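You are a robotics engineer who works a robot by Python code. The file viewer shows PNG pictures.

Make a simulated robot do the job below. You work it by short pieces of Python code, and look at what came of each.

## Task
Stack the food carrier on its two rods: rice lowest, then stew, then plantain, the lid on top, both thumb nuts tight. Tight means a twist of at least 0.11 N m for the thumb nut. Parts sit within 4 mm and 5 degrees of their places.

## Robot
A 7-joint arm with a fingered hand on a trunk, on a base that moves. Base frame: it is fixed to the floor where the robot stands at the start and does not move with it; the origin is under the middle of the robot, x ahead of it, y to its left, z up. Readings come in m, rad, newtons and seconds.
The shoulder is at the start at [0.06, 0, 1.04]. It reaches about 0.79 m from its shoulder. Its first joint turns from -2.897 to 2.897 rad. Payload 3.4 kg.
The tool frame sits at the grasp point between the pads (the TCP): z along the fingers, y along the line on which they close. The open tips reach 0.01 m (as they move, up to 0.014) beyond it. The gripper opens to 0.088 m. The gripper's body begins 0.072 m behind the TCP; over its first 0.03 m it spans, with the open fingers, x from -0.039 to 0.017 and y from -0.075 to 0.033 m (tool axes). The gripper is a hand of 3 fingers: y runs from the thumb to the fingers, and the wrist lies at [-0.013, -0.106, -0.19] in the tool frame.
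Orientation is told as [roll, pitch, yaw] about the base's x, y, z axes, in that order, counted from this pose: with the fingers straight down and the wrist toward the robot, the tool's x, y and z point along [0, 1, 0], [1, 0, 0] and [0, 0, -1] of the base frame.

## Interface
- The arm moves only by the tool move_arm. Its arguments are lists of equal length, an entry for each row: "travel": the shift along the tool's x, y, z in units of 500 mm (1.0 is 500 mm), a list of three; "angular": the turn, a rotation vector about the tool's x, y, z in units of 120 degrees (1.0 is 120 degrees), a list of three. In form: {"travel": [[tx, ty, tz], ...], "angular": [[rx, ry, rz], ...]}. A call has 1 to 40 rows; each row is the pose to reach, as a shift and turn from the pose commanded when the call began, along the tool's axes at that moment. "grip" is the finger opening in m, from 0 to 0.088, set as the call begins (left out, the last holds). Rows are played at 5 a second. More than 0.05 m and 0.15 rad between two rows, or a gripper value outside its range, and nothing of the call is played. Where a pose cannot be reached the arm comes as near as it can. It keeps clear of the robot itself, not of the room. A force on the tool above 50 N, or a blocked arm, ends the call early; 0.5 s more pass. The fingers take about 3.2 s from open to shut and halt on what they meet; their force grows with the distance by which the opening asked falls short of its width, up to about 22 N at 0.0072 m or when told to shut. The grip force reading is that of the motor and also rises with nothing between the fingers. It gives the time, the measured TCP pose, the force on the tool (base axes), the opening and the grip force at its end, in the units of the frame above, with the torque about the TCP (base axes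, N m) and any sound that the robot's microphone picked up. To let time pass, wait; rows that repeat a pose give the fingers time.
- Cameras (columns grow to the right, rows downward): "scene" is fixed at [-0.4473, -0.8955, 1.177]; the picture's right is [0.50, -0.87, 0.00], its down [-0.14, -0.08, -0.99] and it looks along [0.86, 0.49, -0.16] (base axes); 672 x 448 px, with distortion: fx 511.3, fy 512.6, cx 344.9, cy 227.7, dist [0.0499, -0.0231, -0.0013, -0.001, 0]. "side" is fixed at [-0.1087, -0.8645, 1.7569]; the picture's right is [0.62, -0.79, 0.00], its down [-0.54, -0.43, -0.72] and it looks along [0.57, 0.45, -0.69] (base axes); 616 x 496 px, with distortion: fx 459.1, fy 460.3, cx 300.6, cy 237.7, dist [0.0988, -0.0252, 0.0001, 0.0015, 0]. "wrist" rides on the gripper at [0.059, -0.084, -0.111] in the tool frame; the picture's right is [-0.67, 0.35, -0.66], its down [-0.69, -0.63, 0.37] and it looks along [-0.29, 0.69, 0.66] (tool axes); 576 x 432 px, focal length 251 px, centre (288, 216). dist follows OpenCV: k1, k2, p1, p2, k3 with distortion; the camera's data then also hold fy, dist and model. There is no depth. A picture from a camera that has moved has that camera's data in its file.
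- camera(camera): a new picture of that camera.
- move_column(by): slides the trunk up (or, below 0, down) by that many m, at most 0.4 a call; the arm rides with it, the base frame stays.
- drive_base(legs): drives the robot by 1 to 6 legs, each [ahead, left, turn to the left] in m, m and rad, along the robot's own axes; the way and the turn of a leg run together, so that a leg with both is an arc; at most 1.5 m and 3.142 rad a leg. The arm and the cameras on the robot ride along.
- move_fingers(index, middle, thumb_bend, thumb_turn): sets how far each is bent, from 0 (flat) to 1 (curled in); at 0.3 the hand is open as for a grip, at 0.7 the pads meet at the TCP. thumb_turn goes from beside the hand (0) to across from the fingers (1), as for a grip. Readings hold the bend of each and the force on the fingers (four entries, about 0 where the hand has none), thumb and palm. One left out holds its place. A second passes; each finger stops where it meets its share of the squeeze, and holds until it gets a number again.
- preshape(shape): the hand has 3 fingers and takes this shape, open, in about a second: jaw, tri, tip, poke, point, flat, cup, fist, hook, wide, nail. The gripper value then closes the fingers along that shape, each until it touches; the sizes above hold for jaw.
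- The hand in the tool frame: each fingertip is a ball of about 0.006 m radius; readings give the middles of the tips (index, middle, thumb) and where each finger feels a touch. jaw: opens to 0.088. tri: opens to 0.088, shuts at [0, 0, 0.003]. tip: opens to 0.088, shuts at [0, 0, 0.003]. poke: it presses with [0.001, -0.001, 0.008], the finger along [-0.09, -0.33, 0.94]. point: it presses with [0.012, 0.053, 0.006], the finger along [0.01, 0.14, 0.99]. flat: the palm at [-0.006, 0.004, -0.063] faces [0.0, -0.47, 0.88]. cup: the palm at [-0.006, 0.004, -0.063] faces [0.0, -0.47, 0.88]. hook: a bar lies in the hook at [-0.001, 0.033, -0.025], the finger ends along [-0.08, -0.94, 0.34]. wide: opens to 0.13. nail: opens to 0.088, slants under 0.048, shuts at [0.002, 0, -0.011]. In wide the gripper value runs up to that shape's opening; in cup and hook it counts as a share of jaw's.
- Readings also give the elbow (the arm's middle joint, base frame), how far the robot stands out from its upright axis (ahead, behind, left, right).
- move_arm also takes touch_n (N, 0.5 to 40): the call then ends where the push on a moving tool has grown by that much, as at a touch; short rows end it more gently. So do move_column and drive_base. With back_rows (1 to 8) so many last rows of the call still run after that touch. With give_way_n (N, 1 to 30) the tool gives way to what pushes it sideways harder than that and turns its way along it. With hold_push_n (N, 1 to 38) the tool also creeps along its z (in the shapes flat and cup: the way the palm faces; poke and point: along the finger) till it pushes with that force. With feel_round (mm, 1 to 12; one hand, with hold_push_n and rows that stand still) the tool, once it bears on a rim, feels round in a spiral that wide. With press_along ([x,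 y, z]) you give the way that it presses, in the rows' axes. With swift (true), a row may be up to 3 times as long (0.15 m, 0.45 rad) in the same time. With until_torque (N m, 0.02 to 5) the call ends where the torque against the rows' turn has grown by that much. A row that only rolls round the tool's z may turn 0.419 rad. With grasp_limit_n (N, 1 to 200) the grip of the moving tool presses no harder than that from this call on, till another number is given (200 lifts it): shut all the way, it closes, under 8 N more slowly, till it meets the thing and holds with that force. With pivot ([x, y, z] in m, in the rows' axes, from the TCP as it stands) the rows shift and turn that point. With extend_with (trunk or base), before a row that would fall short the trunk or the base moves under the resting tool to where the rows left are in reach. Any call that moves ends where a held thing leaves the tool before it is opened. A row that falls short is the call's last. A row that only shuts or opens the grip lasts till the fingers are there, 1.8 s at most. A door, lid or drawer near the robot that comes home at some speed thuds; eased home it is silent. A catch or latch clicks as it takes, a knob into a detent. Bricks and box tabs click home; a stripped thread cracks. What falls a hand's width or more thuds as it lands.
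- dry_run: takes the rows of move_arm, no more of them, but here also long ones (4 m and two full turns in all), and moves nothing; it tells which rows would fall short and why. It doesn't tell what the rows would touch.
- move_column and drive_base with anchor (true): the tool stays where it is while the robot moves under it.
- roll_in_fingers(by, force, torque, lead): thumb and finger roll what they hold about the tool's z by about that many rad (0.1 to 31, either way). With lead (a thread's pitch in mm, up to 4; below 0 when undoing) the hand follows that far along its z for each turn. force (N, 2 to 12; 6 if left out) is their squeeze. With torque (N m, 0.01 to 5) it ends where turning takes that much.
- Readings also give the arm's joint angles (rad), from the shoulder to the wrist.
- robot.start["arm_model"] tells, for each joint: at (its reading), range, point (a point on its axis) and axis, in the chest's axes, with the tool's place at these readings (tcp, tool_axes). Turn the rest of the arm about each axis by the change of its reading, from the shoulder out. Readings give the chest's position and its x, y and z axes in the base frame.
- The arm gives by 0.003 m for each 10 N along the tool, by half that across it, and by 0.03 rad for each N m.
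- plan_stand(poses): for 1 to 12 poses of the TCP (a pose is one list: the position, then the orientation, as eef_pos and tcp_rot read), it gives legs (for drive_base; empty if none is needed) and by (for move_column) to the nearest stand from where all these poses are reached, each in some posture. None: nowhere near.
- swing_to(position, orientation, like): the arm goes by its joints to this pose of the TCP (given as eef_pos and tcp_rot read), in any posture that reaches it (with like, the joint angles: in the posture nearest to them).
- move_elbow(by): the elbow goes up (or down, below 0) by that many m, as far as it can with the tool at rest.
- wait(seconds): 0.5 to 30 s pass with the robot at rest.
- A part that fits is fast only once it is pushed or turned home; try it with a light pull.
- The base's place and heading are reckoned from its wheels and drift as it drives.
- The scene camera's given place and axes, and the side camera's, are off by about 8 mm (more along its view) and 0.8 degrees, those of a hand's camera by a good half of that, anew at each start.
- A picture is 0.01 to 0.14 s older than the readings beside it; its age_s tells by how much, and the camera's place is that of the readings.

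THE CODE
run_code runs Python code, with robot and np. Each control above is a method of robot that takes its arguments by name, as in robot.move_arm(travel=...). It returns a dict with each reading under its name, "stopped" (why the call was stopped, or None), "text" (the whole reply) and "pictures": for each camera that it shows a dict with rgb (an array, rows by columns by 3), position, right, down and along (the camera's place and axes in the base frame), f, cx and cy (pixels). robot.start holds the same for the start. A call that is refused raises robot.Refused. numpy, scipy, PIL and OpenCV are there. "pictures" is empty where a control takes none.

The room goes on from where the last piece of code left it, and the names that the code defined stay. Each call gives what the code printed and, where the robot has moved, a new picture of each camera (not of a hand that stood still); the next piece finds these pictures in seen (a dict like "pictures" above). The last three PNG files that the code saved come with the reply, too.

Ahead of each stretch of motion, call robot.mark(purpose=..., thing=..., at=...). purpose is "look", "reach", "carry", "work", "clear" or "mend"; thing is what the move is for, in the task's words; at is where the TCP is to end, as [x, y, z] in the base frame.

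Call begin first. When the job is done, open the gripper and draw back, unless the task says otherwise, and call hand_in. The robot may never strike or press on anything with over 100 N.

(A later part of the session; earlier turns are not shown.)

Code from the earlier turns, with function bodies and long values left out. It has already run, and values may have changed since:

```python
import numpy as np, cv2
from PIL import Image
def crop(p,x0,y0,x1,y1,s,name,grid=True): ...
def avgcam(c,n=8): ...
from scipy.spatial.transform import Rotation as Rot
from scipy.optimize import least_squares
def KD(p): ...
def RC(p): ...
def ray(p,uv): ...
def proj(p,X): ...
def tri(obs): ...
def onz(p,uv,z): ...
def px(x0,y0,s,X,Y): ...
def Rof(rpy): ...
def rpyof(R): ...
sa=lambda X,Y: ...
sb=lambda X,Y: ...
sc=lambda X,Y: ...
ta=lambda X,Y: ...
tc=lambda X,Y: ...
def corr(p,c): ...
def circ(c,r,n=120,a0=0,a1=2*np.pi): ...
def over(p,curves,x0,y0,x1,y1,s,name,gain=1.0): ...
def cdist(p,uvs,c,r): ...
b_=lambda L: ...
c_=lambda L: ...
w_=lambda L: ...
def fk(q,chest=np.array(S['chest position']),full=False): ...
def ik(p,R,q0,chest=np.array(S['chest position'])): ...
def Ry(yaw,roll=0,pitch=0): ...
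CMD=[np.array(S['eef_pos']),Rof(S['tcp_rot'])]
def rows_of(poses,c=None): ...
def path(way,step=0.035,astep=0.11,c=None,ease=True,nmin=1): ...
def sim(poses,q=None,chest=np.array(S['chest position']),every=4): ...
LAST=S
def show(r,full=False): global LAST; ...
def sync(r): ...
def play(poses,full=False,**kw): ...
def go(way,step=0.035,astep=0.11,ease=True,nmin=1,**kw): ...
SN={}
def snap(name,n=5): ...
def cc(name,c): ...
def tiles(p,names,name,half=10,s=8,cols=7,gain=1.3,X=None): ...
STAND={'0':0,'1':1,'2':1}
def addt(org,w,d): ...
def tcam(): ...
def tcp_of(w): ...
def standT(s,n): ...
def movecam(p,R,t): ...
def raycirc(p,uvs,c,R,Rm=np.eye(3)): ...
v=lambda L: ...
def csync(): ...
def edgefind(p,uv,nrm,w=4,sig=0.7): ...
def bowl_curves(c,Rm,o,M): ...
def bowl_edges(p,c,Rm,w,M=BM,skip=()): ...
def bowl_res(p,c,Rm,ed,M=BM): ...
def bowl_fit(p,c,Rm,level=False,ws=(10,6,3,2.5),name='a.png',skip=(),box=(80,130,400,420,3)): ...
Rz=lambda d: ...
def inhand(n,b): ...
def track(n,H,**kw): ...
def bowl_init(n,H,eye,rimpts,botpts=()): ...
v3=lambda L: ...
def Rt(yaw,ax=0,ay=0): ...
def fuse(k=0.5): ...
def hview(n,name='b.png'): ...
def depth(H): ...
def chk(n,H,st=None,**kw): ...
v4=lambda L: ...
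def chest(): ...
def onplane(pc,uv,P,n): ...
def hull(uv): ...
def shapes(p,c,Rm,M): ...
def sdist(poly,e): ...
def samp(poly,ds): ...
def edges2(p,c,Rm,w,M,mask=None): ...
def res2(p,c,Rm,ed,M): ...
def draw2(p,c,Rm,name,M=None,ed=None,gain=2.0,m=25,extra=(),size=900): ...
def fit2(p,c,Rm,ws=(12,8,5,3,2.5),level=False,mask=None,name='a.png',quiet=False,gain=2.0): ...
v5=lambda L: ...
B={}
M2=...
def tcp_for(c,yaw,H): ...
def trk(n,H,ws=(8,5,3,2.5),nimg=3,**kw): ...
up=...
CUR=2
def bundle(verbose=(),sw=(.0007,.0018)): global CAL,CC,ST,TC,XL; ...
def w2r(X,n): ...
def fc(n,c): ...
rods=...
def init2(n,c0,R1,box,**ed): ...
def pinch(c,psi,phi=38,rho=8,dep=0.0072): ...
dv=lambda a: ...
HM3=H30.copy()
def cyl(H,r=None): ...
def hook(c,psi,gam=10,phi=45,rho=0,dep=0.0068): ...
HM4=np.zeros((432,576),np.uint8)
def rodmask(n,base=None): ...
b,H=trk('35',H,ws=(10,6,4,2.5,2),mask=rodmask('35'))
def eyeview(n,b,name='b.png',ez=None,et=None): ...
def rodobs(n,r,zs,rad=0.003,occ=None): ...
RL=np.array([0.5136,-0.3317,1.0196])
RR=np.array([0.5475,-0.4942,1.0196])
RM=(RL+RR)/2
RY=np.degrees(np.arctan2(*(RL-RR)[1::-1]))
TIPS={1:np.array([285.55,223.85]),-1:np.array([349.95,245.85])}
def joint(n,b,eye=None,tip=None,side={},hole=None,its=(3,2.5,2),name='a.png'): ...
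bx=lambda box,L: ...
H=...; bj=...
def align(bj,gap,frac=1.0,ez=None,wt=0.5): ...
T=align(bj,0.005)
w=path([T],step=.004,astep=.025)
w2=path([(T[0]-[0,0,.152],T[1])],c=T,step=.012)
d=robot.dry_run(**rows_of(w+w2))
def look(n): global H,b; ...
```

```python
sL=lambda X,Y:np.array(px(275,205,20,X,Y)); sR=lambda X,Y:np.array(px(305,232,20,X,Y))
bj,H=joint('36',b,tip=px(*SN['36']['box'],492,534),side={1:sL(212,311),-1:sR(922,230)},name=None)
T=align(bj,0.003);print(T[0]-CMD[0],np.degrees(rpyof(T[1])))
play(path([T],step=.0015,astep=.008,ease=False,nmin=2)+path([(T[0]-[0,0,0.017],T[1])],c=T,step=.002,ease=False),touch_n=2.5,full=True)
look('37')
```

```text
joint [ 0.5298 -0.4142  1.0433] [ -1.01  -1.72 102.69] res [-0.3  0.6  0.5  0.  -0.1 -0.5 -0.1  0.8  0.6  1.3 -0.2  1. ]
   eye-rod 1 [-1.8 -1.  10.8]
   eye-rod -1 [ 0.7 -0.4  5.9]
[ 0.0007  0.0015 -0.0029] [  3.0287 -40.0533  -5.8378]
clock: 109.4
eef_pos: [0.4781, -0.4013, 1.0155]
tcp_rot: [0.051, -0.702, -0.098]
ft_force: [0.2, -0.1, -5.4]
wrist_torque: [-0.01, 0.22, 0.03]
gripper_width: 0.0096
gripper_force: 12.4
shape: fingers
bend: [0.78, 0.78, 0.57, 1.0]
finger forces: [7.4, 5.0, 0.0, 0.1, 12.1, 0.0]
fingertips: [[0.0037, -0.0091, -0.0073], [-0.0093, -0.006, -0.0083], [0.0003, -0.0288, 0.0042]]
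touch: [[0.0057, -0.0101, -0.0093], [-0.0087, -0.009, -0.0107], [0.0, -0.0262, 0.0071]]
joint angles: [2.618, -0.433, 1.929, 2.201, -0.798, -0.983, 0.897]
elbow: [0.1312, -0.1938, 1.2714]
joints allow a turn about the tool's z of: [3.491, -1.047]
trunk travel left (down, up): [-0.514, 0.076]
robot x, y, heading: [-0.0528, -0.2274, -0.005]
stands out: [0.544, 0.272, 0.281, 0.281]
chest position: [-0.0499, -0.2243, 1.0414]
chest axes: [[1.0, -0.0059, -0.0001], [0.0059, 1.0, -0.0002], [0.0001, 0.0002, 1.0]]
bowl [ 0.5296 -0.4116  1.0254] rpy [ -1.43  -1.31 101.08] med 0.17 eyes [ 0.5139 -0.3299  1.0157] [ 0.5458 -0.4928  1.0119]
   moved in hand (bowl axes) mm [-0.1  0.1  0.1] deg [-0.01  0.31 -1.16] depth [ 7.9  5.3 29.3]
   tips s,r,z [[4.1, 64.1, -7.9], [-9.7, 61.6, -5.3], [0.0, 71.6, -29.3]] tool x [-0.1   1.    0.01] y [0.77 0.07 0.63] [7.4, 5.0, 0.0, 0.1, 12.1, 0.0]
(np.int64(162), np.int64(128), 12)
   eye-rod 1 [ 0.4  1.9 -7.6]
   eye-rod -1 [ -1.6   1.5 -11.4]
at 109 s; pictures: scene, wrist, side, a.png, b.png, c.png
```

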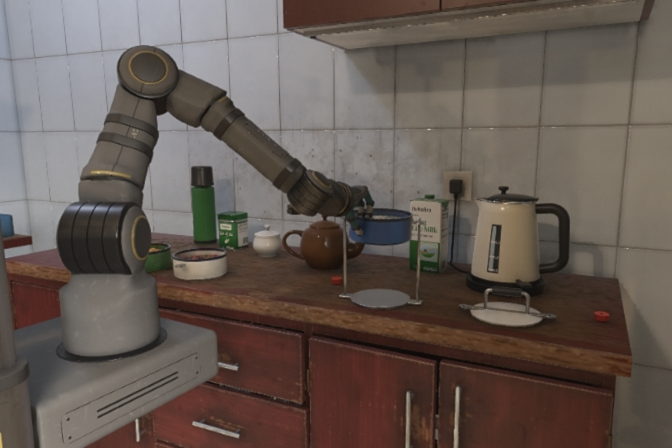

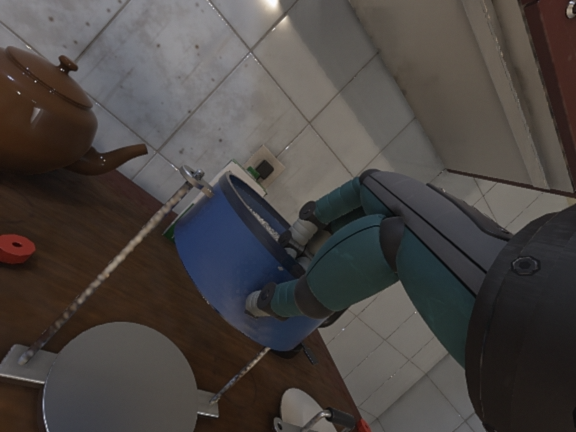

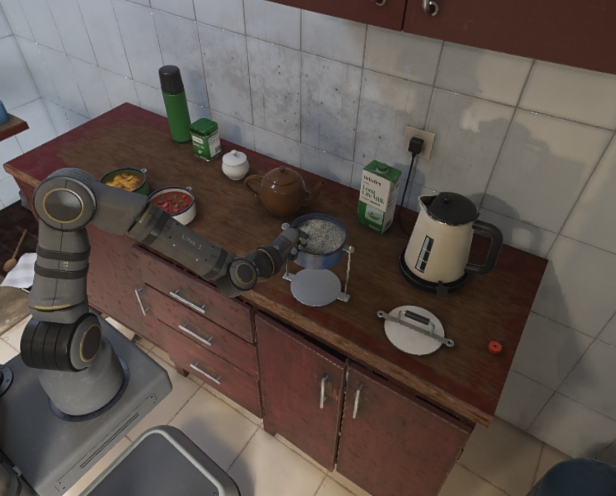

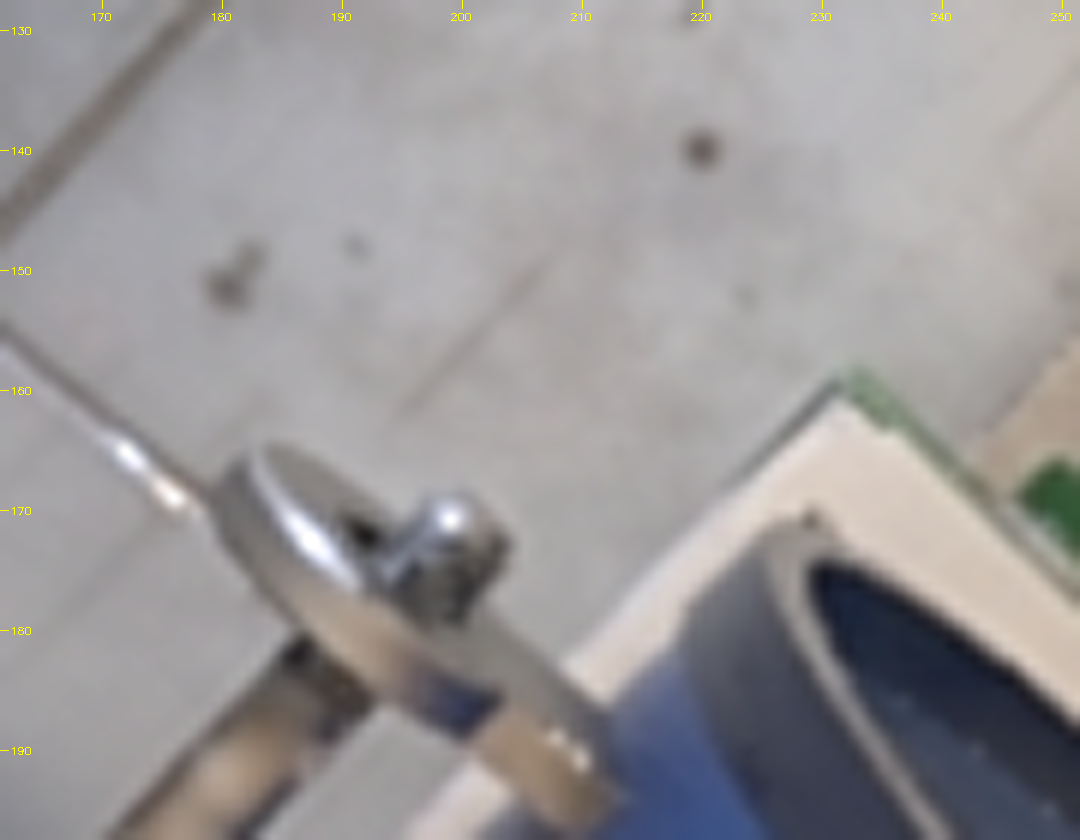

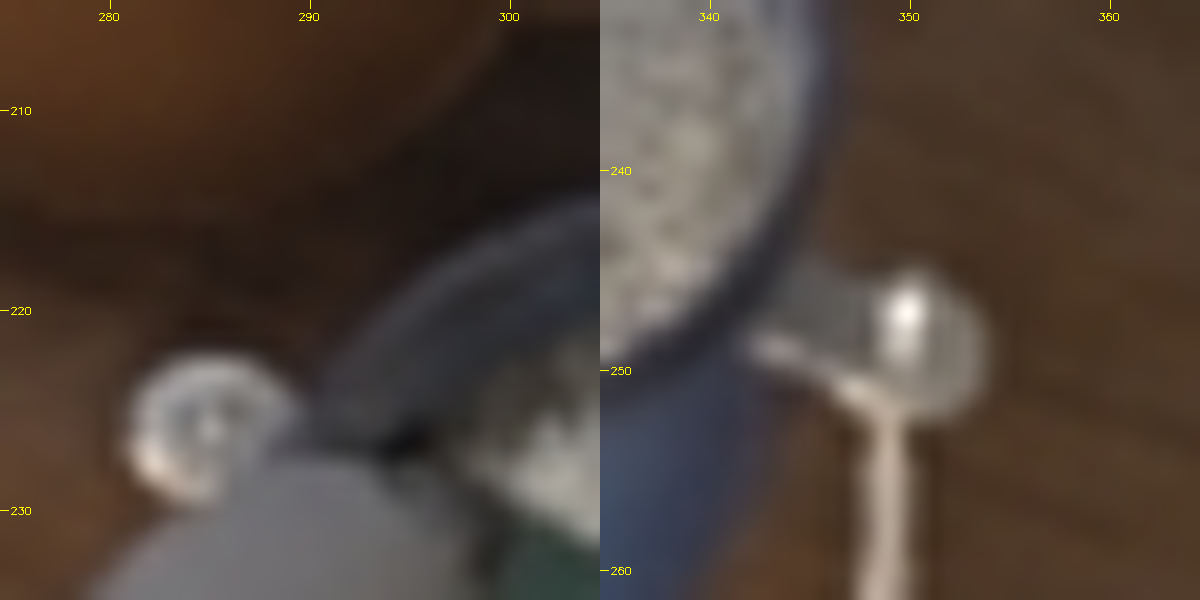

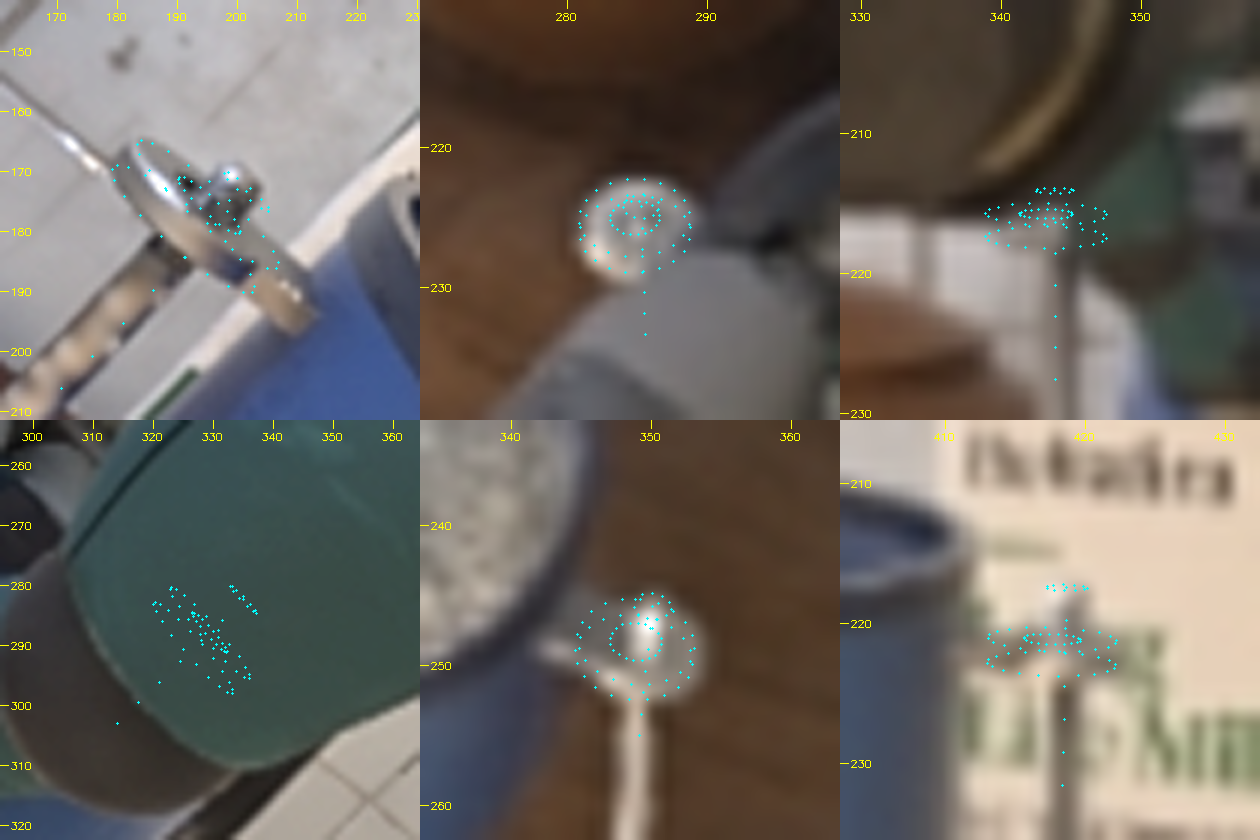

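```python
def relto(b,c,yaw):
    pt=b[0]-b[1]@H[1].T@H[0]; D=Rz(yaw)@b[1].T
    return CMD[0]+(np.array(c)+D@(pt-b[0])-pt),D@CMD[1]
T=relto(b,[b[0][0]+0.0003,b[0][1]-0.0007,0.902],101.4)
robot.mark(purpose='carry',thing='rice bowl',at=list(map(float,T[0]-[0,0,.009])))
go([T],step=0.013)
go([(T[0]-[0,0,0.0095],T[1])],step=0.003,ease=False,touch_n=5,full=True)
b,H=trk('38',H,mask=rodmask('37'));cyl(H)
_=draw2(fc('38','side'),*b,'b.png',gain=1.5,extra=rods(),m=25)
```

```text
t 112.3 stop None pos [0.4775, -0.4039, 0.8943] rot [  0.97 -39.19  -4.47] F [-1.8, -2.0, -1.7] T [0.08, 0.22, 0.06] w 0.0091 11.3 ff [7.3, 3.9, 0.0, 0.0, 11.8, 0.0]
   cmd [ 0.478  -0.4018  0.8936] [  0.88 -39.04  -4.13] q [2.688, -1.065, 2.028, 2.183, -0.361, -1.356, 0.974]
clock: 113.5
eef_pos: [0.4769, -0.4034, 0.893]
tcp_rot: [0.016, -0.678, -0.076]
ft_force: [-0.3, -1.4, 0.5]
wrist_torque: [0.1, 0.28, 0.02]
gripper_width: 0.0089
gripper_force: 12.5
shape: fingers
bend: [0.78, 0.78, 0.32, 0.99]
finger forces: [7.8, 4.7, 0.0, 0.0, 12.2, 0.1]
fingertips: [[0.0041, -0.0092, -0.0073], [-0.0076, -0.0059, -0.0091], [0.0011, -0.0288, 0.0051]]
touch: [[0.0053, -0.0117, -0.0102], [-0.0082, -0.01, -0.0119], [0.0001, -0.0244, 0.0068]]
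joint angles: [2.688, -1.066, 2.03, 2.183, -0.363, -1.356, 0.974]
elbow: [0.2345, -0.1523, 1.1525]
joints allow a turn about the tool's z of: [3.665, -1.047]
trunk travel left (down, up): [-0.513, 0.077]
robot x, y, heading: [-0.0528, -0.2274, -0.005]
stands out: [0.545, 0.272, 0.281, 0.281]
chest position: [-0.0512, -0.2252, 1.04]
chest axes: [[1.0, -0.0058, 0.0001], [0.0058, 1.0, -0.0002], [-0.0001, 0.0002, 1.0]]
stopped in row 3: the force on the tool changed by as much as was asked; the commanded pose now lies on the row's line, as far along as the tool got
bowl [ 0.5311 -0.4138  0.8982] rpy [  1.09  -0.46 103.81] med 0.57 eyes [ 0.511  -0.3332  0.8872] [ 0.5506 -0.4944  0.8859]
    a.png box 146 143 3
   moved in hand (bowl axes) mm [-0.4 -2.2 -2.6] deg [ 0.85 -0.23  2.71] depth [ 6.4  3.  28.5]
   tips s,r,z [[3.5, 66.3, -6.4], [-8.4, 64.1, -3.0], [0.0, 72.8, -28.5]] tool x [-0.1   0.99  0.01] y [0.76 0.07 0.64] [7.8, 4.7, 0.0, 0.0, 12.2, 0.1]
    b.png box 257 225 8
at 113 s; pictures: scene, wrist, side, a.png, b.png
```

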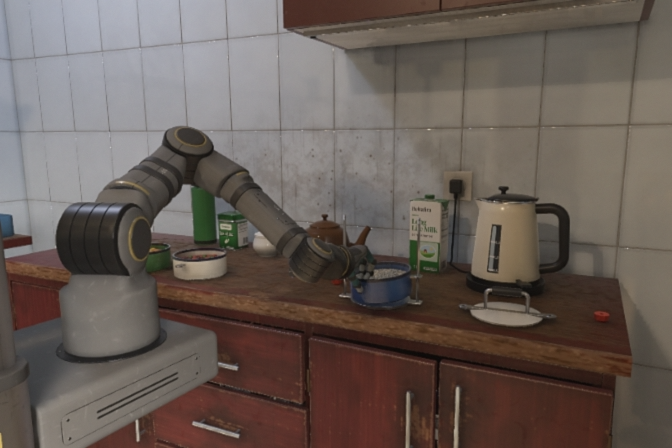

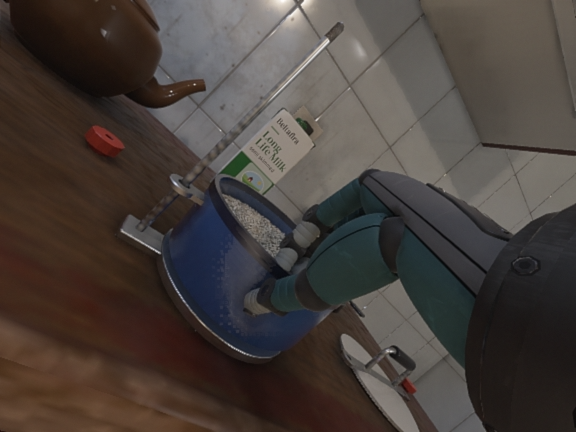

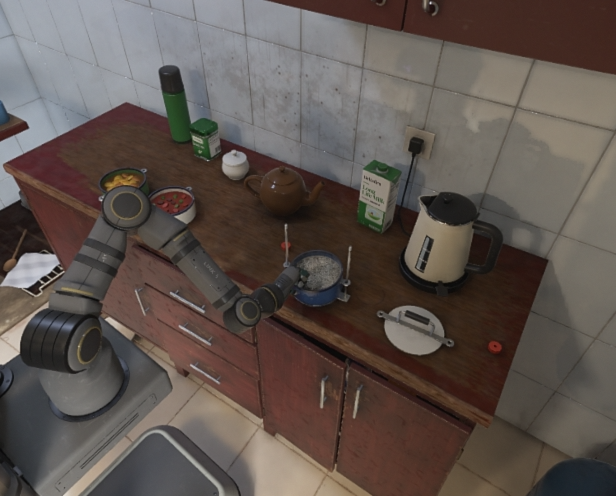

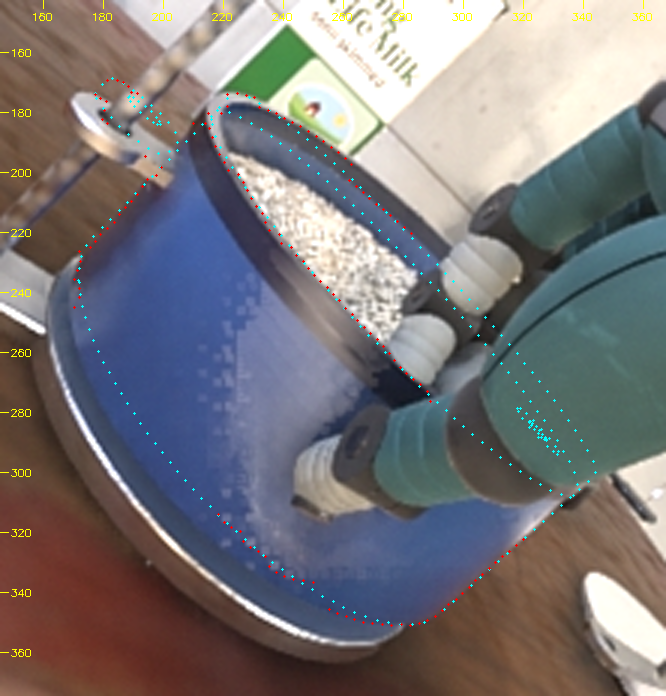

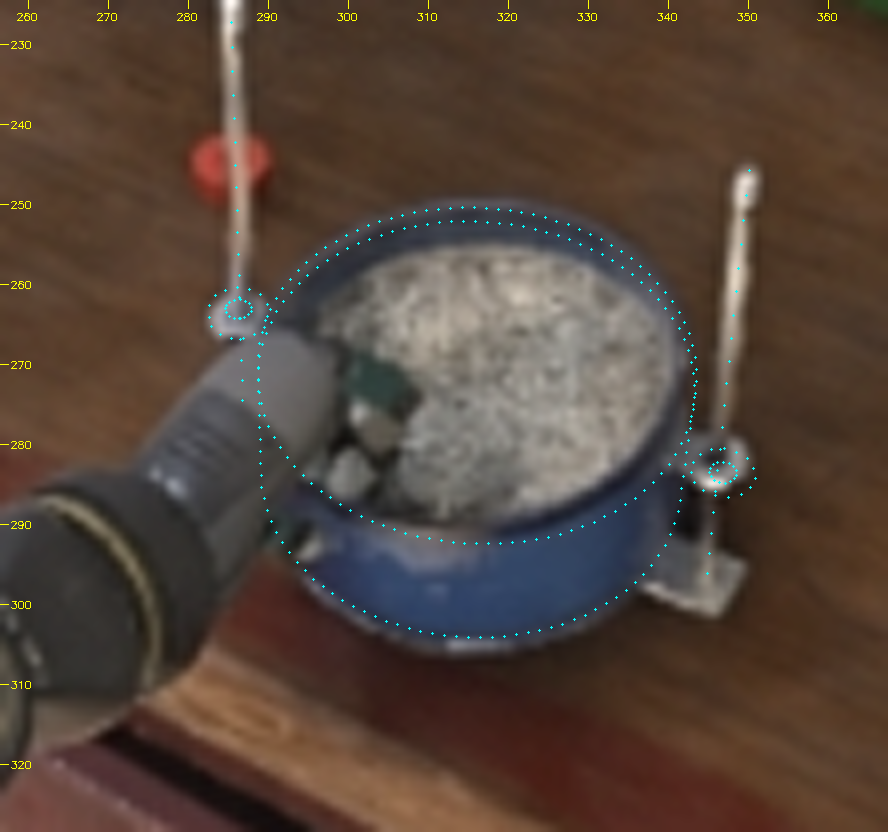

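```python
H=init2('38',np.r_[RM[:2],0.895],Rz(RY),(146,143,3),body=[(230,92),(300,115),(380,178),(440,240),(190,130),(130,205),(76,300),(95,400),(170,510),(270,590),(390,627),(480,575)],eye=[(72,115),(88,92),(110,152)],band=[(205,235),(280,325),(360,392)])
b,H=trk('38',H,ws=(3,2.5,2),mask=rodmask('38'));cyl(H)
_=draw2(fc('38','scene'),*b,'b.png',gain=1.5,extra=rods(),m=25)
```

```text
init [ 2.4  2.3 -0.4 -2.9 -0.1 -0.1 -1.6 -0.7 -0.   0.2  0.5  0.3 -0.4 -0.4  0.3  3.1  0.9 -2.1]
bowl [ 0.5289 -0.4117  0.8989] rpy [-3.37  4.8  95.73] med 0.17 eyes [ 0.5214 -0.3303  0.8804] [ 0.5379 -0.4949  0.8943]
    a.png box 144 146 3
   moved in hand (bowl axes) mm [-0.  -0.1  0.5] deg [ 1.93 -1.06  1.17] depth [ 0.6 -1.8 22.1]
   tips s,r,z [[2.1, 64.1, -0.6], [-10.5, 62.0, 1.8], [0.0, 72.9, -22.1]] tool x [-0.1   0.99  0.09] y [0.82 0.03 0.57] [7.8, 4.7, 0.0, 0.0, 12.2, 0.1]
    b.png box 316 236 7
at 113 s; pictures: a.png, b.png
```

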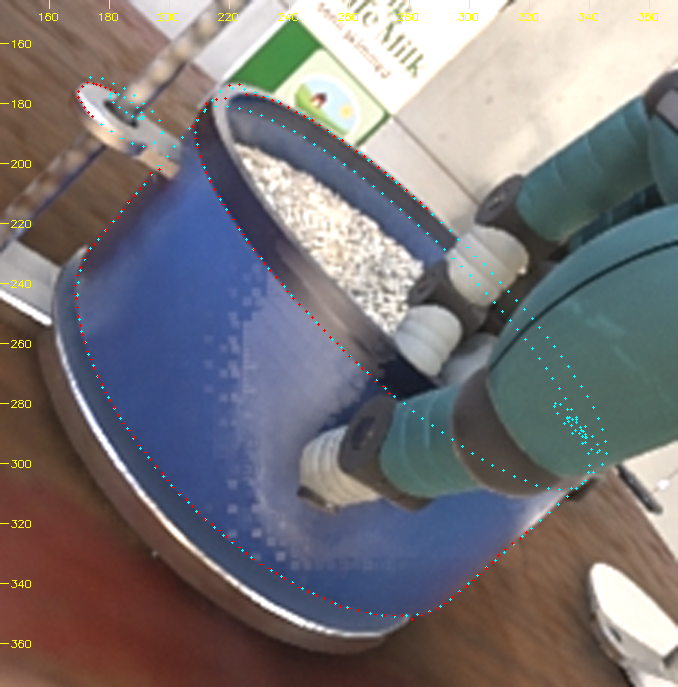

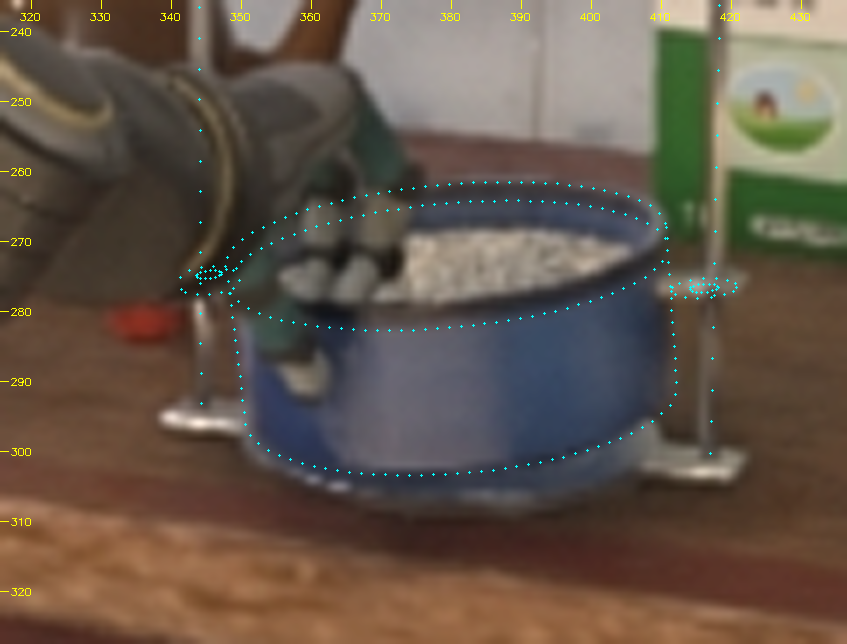

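```python
robot.mark(purpose='clear',thing='rice bowl',at=[0.46,-0.40,0.95])
show(robot.move_fingers(index=0.72,middle=0.72,thumb_bend=0.42),True)
b,H=trk('39',inhand('38',(np.r_[RM[:2],0.893],Rz(RY))),mask=rodmask('38',HM3));cyl(H)
_=draw2(fc('39','scene'),*b,'b.png',gain=1.5,extra=rods(),m=25)
cs=w2r((XL['wE1']+XL['wE2'])/2,'39')+[0,0,0.0128]; ys=np.degrees(np.arctan2(*(XL['wE1']-XL['wE2'])[1::-1]))%360; print(cs,ys)
_=over(cc('21','wrist'),[circ(cs+[0,0,.001],.0688,200),circ(cs+[0,0,-.0054],.066,200),circ(cs+[0,0,-.015],.066,200)],0,215,180,432,4,'c.png',1.8)
```

```text
clock: 114.4
eef_pos: [0.479, -0.4031, 0.8921]
tcp_rot: [0.006, -0.68, -0.069]
ft_force: [0.1, 0.4, 0.6]
mean force: [-0.35, -0.4, 0.11]
wrist_torque: [-0.02, 0.02, 0.03]
gripper_width: 0.0261
gripper_force: 0.0
shape: fingers
bend: [0.72, 0.72, 0.42, 1.0]
finger forces: [0.0, 0.0, 0.1, 0.0, 0.1, 0.1]
fingertips: [[0.0037, 0.0012, 0.0018], [-0.0097, 0.0019, 0.0012], [-0.0007, -0.0405, 0.0025]]
joint angles: [2.684, -1.068, 2.028, 2.18, -0.361, -1.349, 0.97]
elbow: [0.2335, -0.1522, 1.1508]
trunk travel left (down, up): [-0.513, 0.077]
robot x, y, heading: [-0.0528, -0.2273, -0.005]
stands out: [0.548, 0.272, 0.282, 0.281]
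chest position: [-0.0512, -0.225, 1.0401]
chest axes: [[1.0, -0.0058, 0.0001], [0.0058, 1.0, -0.0004], [-0.0001, 0.0005, 1.0]]
bowl [ 0.529  -0.4125  0.8908] rpy [ -1.22  -2.53 103.56] med 1.07 eyes [ 0.5097 -0.3314  0.8829] [ 0.5486 -0.4926  0.8755]
    a.png box 138 145 3
   moved in hand (bowl axes) mm [ 0.3  3.8 -1.1] deg [-1.34 -2.92  1.65] depth [-0.5 -2.  25.8]
   tips s,r,z [[10.1, 48.5, 0.5], [-8.6, 47.4, 2.0], [0.0, 79.8, -25.8]] tool x [-0.05  1.   -0.04] y [0.78 0.07 0.62] [0.0, 0.0, 0.1, 0.0, 0.1, 0.1]
    b.png box 313 239 7
[0.4973 0.1022 0.8865] 189.3953812239417
at 114 s; pictures: scene, wrist, side, a.png, b.png, c.png
```

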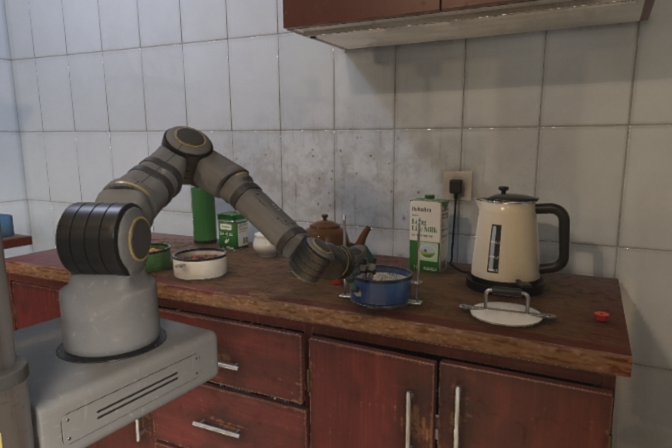

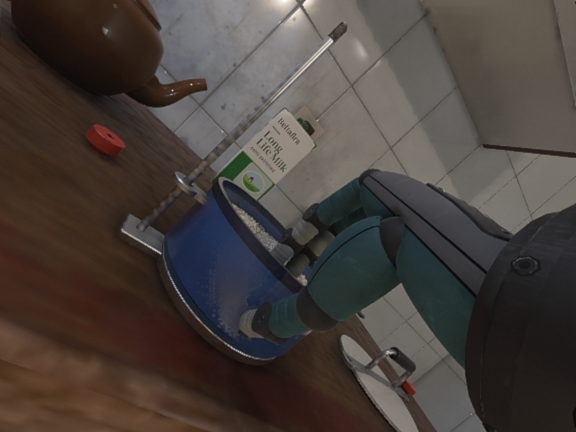

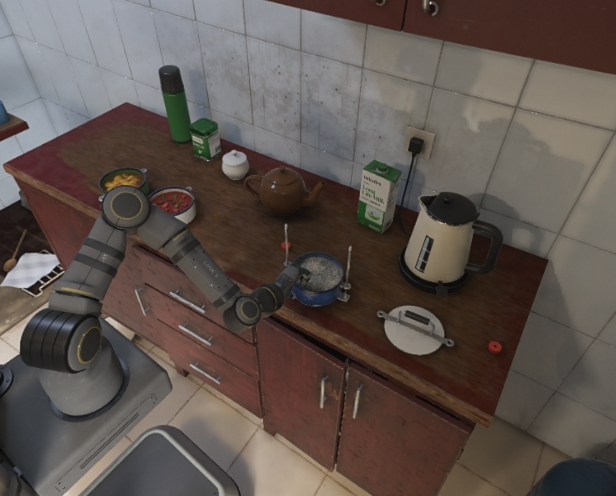

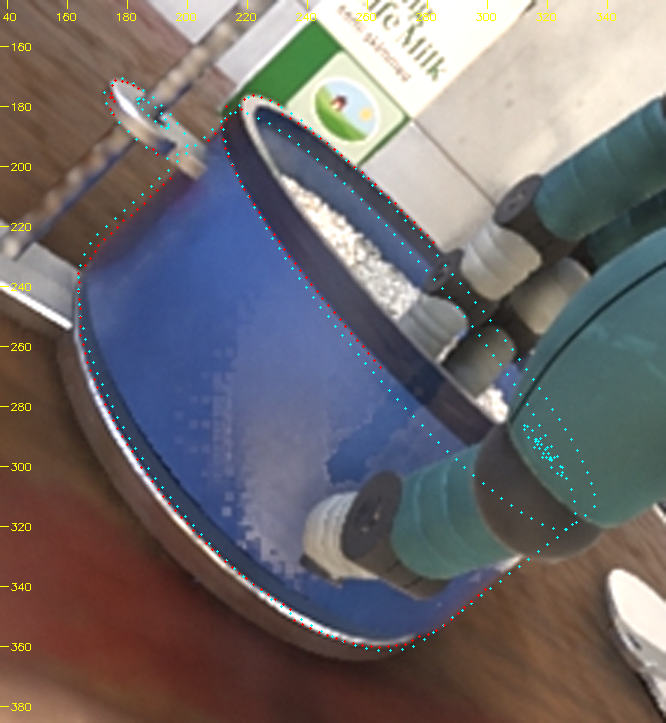

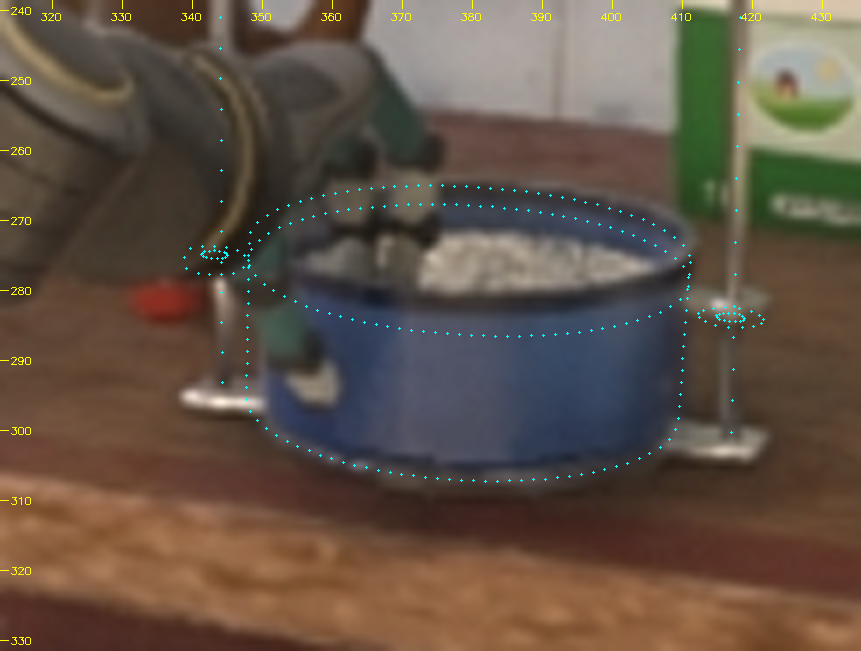

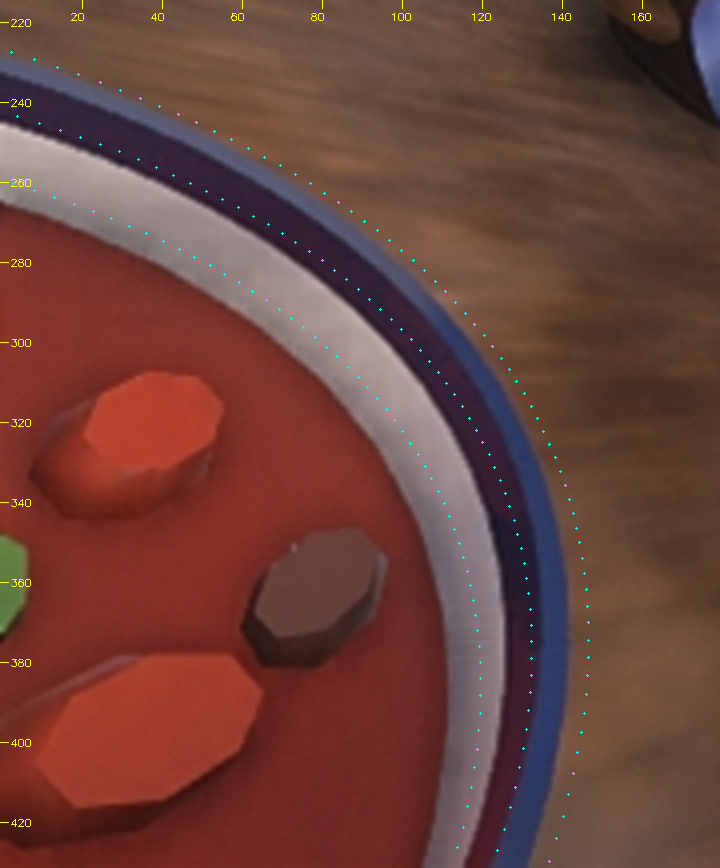

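```python
fuse(0.5)
def hook(c,psi,gam=3,phi=44,rho=0,dep=0.0068):
    d=dv(psi+gam); R=Rot.from_rotvec(-d*np.radians(rho)).as_matrix()@Rt(psi,-phi)
    return np.array(c)-d*0.063-[0,0,dep]-R@np.array([-0.0024,-0.0046,-0.006]),R
Gs=hook(cs,58);print(Gs[0])
w=path([(CMD[0]+[-0.002,0,0.05],CMD[1]),([0.462,-0.33,1.02],Rt(2,-40)),([0.46,-0.12,1.0],Rt(28,-42)),(Gs[0]+[0,-0.012,0.055],Gs[1]),up(Gs,0.025)],step=0.035,astep=0.1)
sim(w,chest=chest());d=robot.dry_run(**rows_of(w+[Gs]));print(d['text'])
if 'every row' in d['text']:
    robot.mark(purpose='reach',thing='stew bowl',at=list(map(float,Gs[0])))
    play(w); fuse(0.8)
    b,H=trk('40',(CMD[1].T@(cs-CMD[0]),CMD[1].T@Rz(ys)),mask=HM3,level=True,gain=1.3);cyl(H)
    _=draw2(fc('40','side'),np.r_[RM[:2],0.893],Rz(RY),'b.png',gain=1.5,extra=rods(),m=40)
```

```text
fuse d [ 2.6  0.2 -0.9] [-0.42 -0.07  0.07]
[0.4687 0.0547 0.8786]
0 [ 0.478  -0.4033  0.9036] [ 2.67 -1.04  2.    2.19 -0.39 -1.34  0.99] 0.0 elbow [ 0.23 -0.15  1.16]
4 [ 0.4651 -0.3593  1.0084] [ 2.31 -0.84  1.59  2.31 -0.68 -1.25  1.14] 0.0 elbow [ 0.17 -0.1   1.21]
8 [ 0.4605 -0.23    1.0141] [ 1.93 -0.85  1.5   2.42 -0.66 -1.28  1.13] 0.0 elbow [ 0.11 -0.06  1.21]
12 [ 0.4603 -0.0992  0.9962] [ 1.76 -0.88  1.64  2.37 -0.56 -1.31  1.08] 0.0 elbow [ 0.08 -0.03  1.21]
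16 [0.4679 0.0222 0.9518] [ 1.89 -1.02  1.93  2.08 -0.49 -1.45  1.04] 0.0 elbow [ 0.11 -0.02  1.17]
19 [0.4687 0.0547 0.9036] [ 1.97 -1.14  2.07  1.95 -0.41 -1.5   0.98] 0.0 elbow [ 0.13 -0.01  1.13]
every row is in reach
fingertips at the last pose, as now bent (base frame): [[0.466, 0.059, 0.88], [0.478, 0.052, 0.881], [0.455, 0.032, 0.851]]
t 118.9 stop None pos [0.4675, 0.0558, 0.9036] rot [ -0.06 -44.18  57.93] F [-0.3, -0.1, 0.0] T [0.01, 0.01, -0.01] w 0.027 0.1 ff [0.0, 0.0, 0.0, 0.0, 0.1, 0.0]
   cmd [0.4687 0.0547 0.9036] [ -0. -44.  58.] q [1.988, -1.101, 2.112, 1.948, -0.443, -1.482, 0.942]
   fuse d [-0.8  1.1  0.7] [ 0.15 -0.16 -0.13]
bowl [0.4952 0.103  0.8861] rpy [   0.      0.   -171.19] med 0.22 eyes [0.4132 0.0903 0.8745] [0.5772 0.1157 0.8745]
    a.png box 105 166 3
   moved in hand (bowl axes) mm [ 2.3 -1.  -1.4] deg [ 0.04 -0.07 -0.54] depth [-19.6 -20.8  11.2]
   tips s,r,z [[4.5, 52.1, 19.6], [-11.4, 53.1, 20.8], [0.0, 81.6, -11.2]] tool x [ 0.04  1.   -0.  ] y [ 0.72 -0.03  0.7 ] [0.0, 0.0, 0.0, 0.0, 0.1, 0.0]
    b.png box 242 211 6
at 119 s; pictures: scene, wrist, side, a.png, b.png
```

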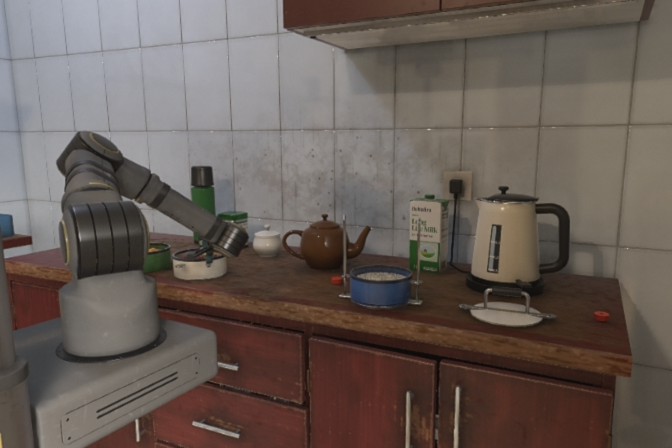

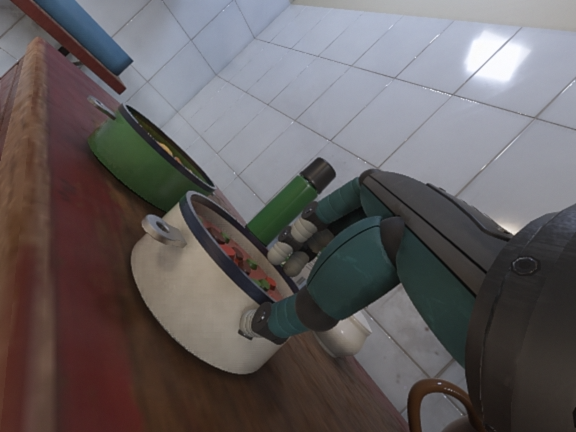

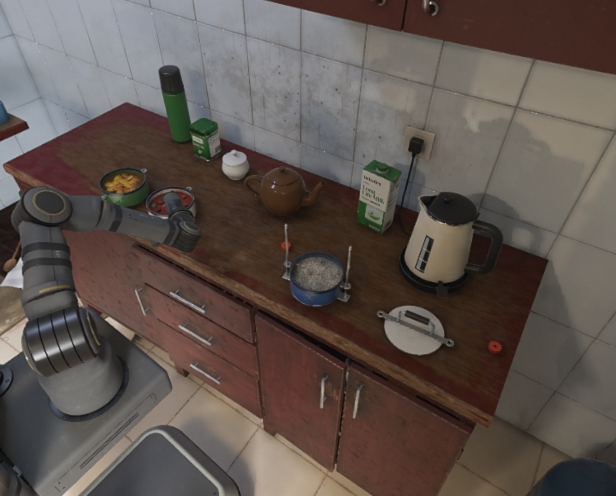

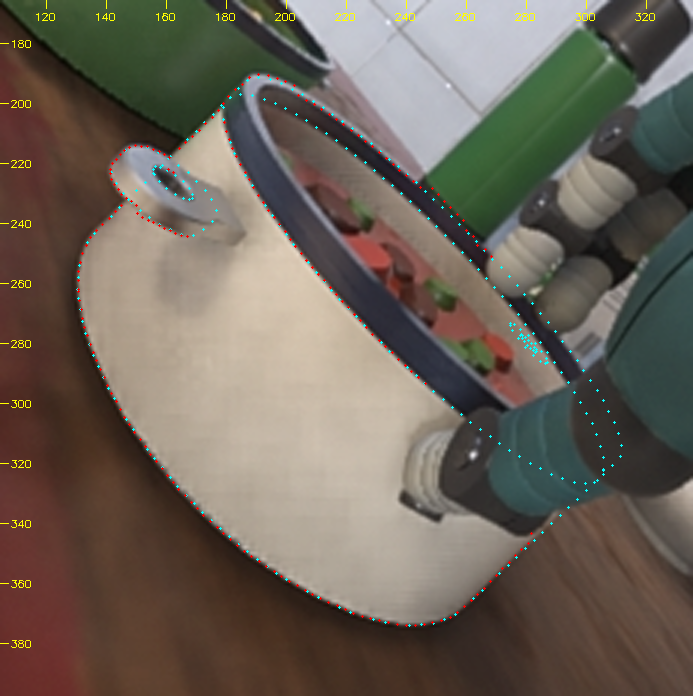

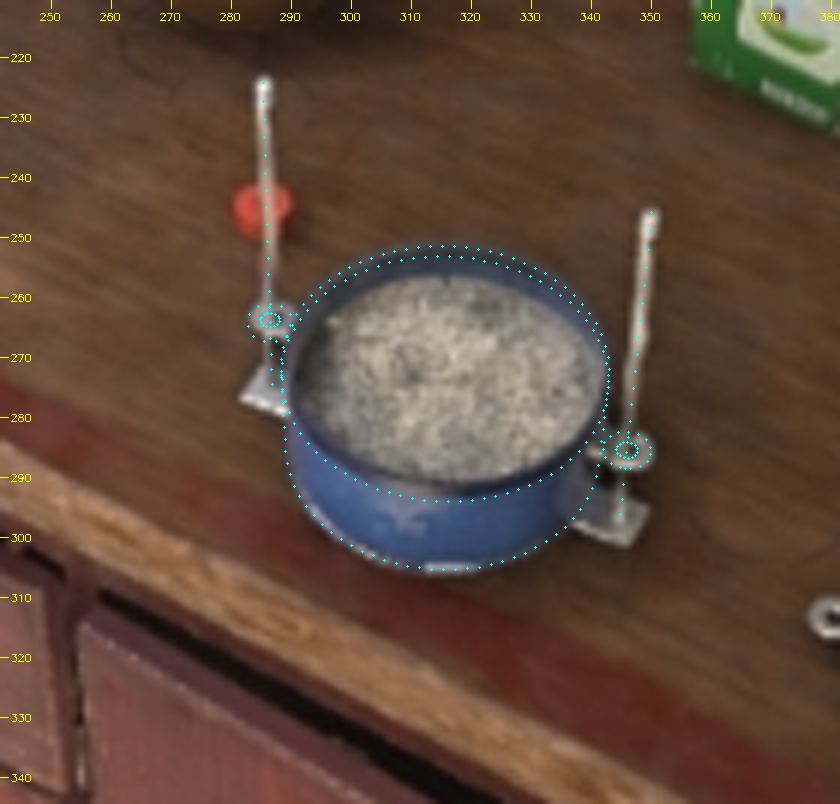

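```python
bc=CMD[0]+CMD[1]@H[0];G=hook(bc,58,dep=0.0066);print(bc,G[0])
go([G],step=0.007)
b,H=trk('41',(CMD[1].T@(bc-CMD[0]),CMD[1].T@b[1]),mask=HM3,level=True,gain=1.3);cyl(H)
err=G[1]@(H[0]-G[1].T@(bc-G[0]));print('err',err)
if abs(err[2])<0.0011 and np.abs(err[:2]).max()<0.003 and max(LAST['finger forces'])<0.8:
    show(robot.move_fingers(index=0.775,middle=0.765,thumb_bend=0.555),True)
    b,H=trk('42',H,mask=HM4,gain=1.3);cyl(H)
```

```text
[0.4949 0.1028 0.8852] [0.4663 0.0553 0.8775]
t 121.2 stop None pos [0.4668, 0.054, 0.8777] rot [ -0.06 -44.12  58.27] F [0.3, 1.0, 0.3] T [-0.02, 0.04, 0.01] w 0.027 0.0 ff [0.0, 0.0, 0.0, 0.1, 0.0, 0.0]
   cmd [0.4663 0.0553 0.8775] [  0. -44.  58.] q [2.021, -1.162, 2.162, 1.927, -0.4, -1.511, 0.906]
bowl [0.4934 0.0996 0.8853] rpy [   0.      0.   -171.49] med 0.35 eyes [0.4113 0.0873 0.8737] [0.5755 0.1119 0.8737]
    a.png box 136 143 3
   moved in hand (bowl axes) mm [ 1.3  2.  -0. ] deg [-0.02 -0.06 -0.63] depth [ 7.   5.8 37.7]
   tips s,r,z [[5.5, 51.0, -7.0], [-10.9, 51.5, -5.8], [0.0, 80.5, -37.7]] tool x [ 0.02  1.   -0.  ] y [ 0.72 -0.01  0.7 ] [0.0, 0.0, 0.0, 0.1, 0.0, 0.0]
err [-0.001  -0.0022 -0.    ]
clock: 122.6
eef_pos: [0.4669, 0.054, 0.8779]
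tcp_rot: [0.001, -0.764, 1.017]
ft_force: [-0.8, 0.4, 0.5]
mean force: [-0.16, 0.37, -0.26]
wrist_torque: [-0.2, 0.16, 0.04]
gripper_width: 0.0094
gripper_force: 11.8
shape: fingers
bend: [0.77, 0.76, 0.58, 1.0]
finger forces: [5.7, 6.1, 0.0, 0.1, 11.7, 0.0]
fingertips: [[0.0036, -0.0051, -0.007], [-0.0083, -0.0059, -0.0075], [0.0009, -0.0268, 0.0043]]
touch: [[0.0058, -0.0065, -0.0076], [-0.008, -0.0068, -0.0092], [0.0003, -0.0238, 0.0069]]
joint angles: [2.019, -1.161, 2.157, 1.925, -0.408, -1.504, 0.911]
elbow: [0.1437, -0.0173, 1.1251]
trunk travel left (down, up): [-0.513, 0.077]
robot x, y, heading: [-0.0528, -0.2274, -0.005]
stands out: [0.534, 0.272, 0.295, 0.281]
chest position: [-0.0511, -0.2234, 1.0402]
chest axes: [[1.0, -0.0058, 0.0003], [0.0058, 1.0, -0.0011], [-0.0003, 0.0011, 1.0]]
bowl [0.5016 0.0952 0.8863] rpy [  -1.07    0.81 -178.68] med 0.2 eyes [0.4188 0.0935 0.8735] [0.5847 0.0973 0.8758]
    a.png box 147 150 3
   moved in hand (bowl axes) mm [-6.7  4.6  1. ] deg [-1.35  1.12 -7.2 ] depth [ 5.3  5.5 28.3]
   tips s,r,z [[3.9, 63.6, -5.3], [-8.7, 63.5, -5.5], [0.0, 71.6, -28.3]] tool x [-0.12  0.99  0.  ] y [0.73 0.09 0.67] [5.7, 6.1, 0.0, 0.1, 11.7, 0.0]
at 123 s; pictures: scene, wrist, side, a.png
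```

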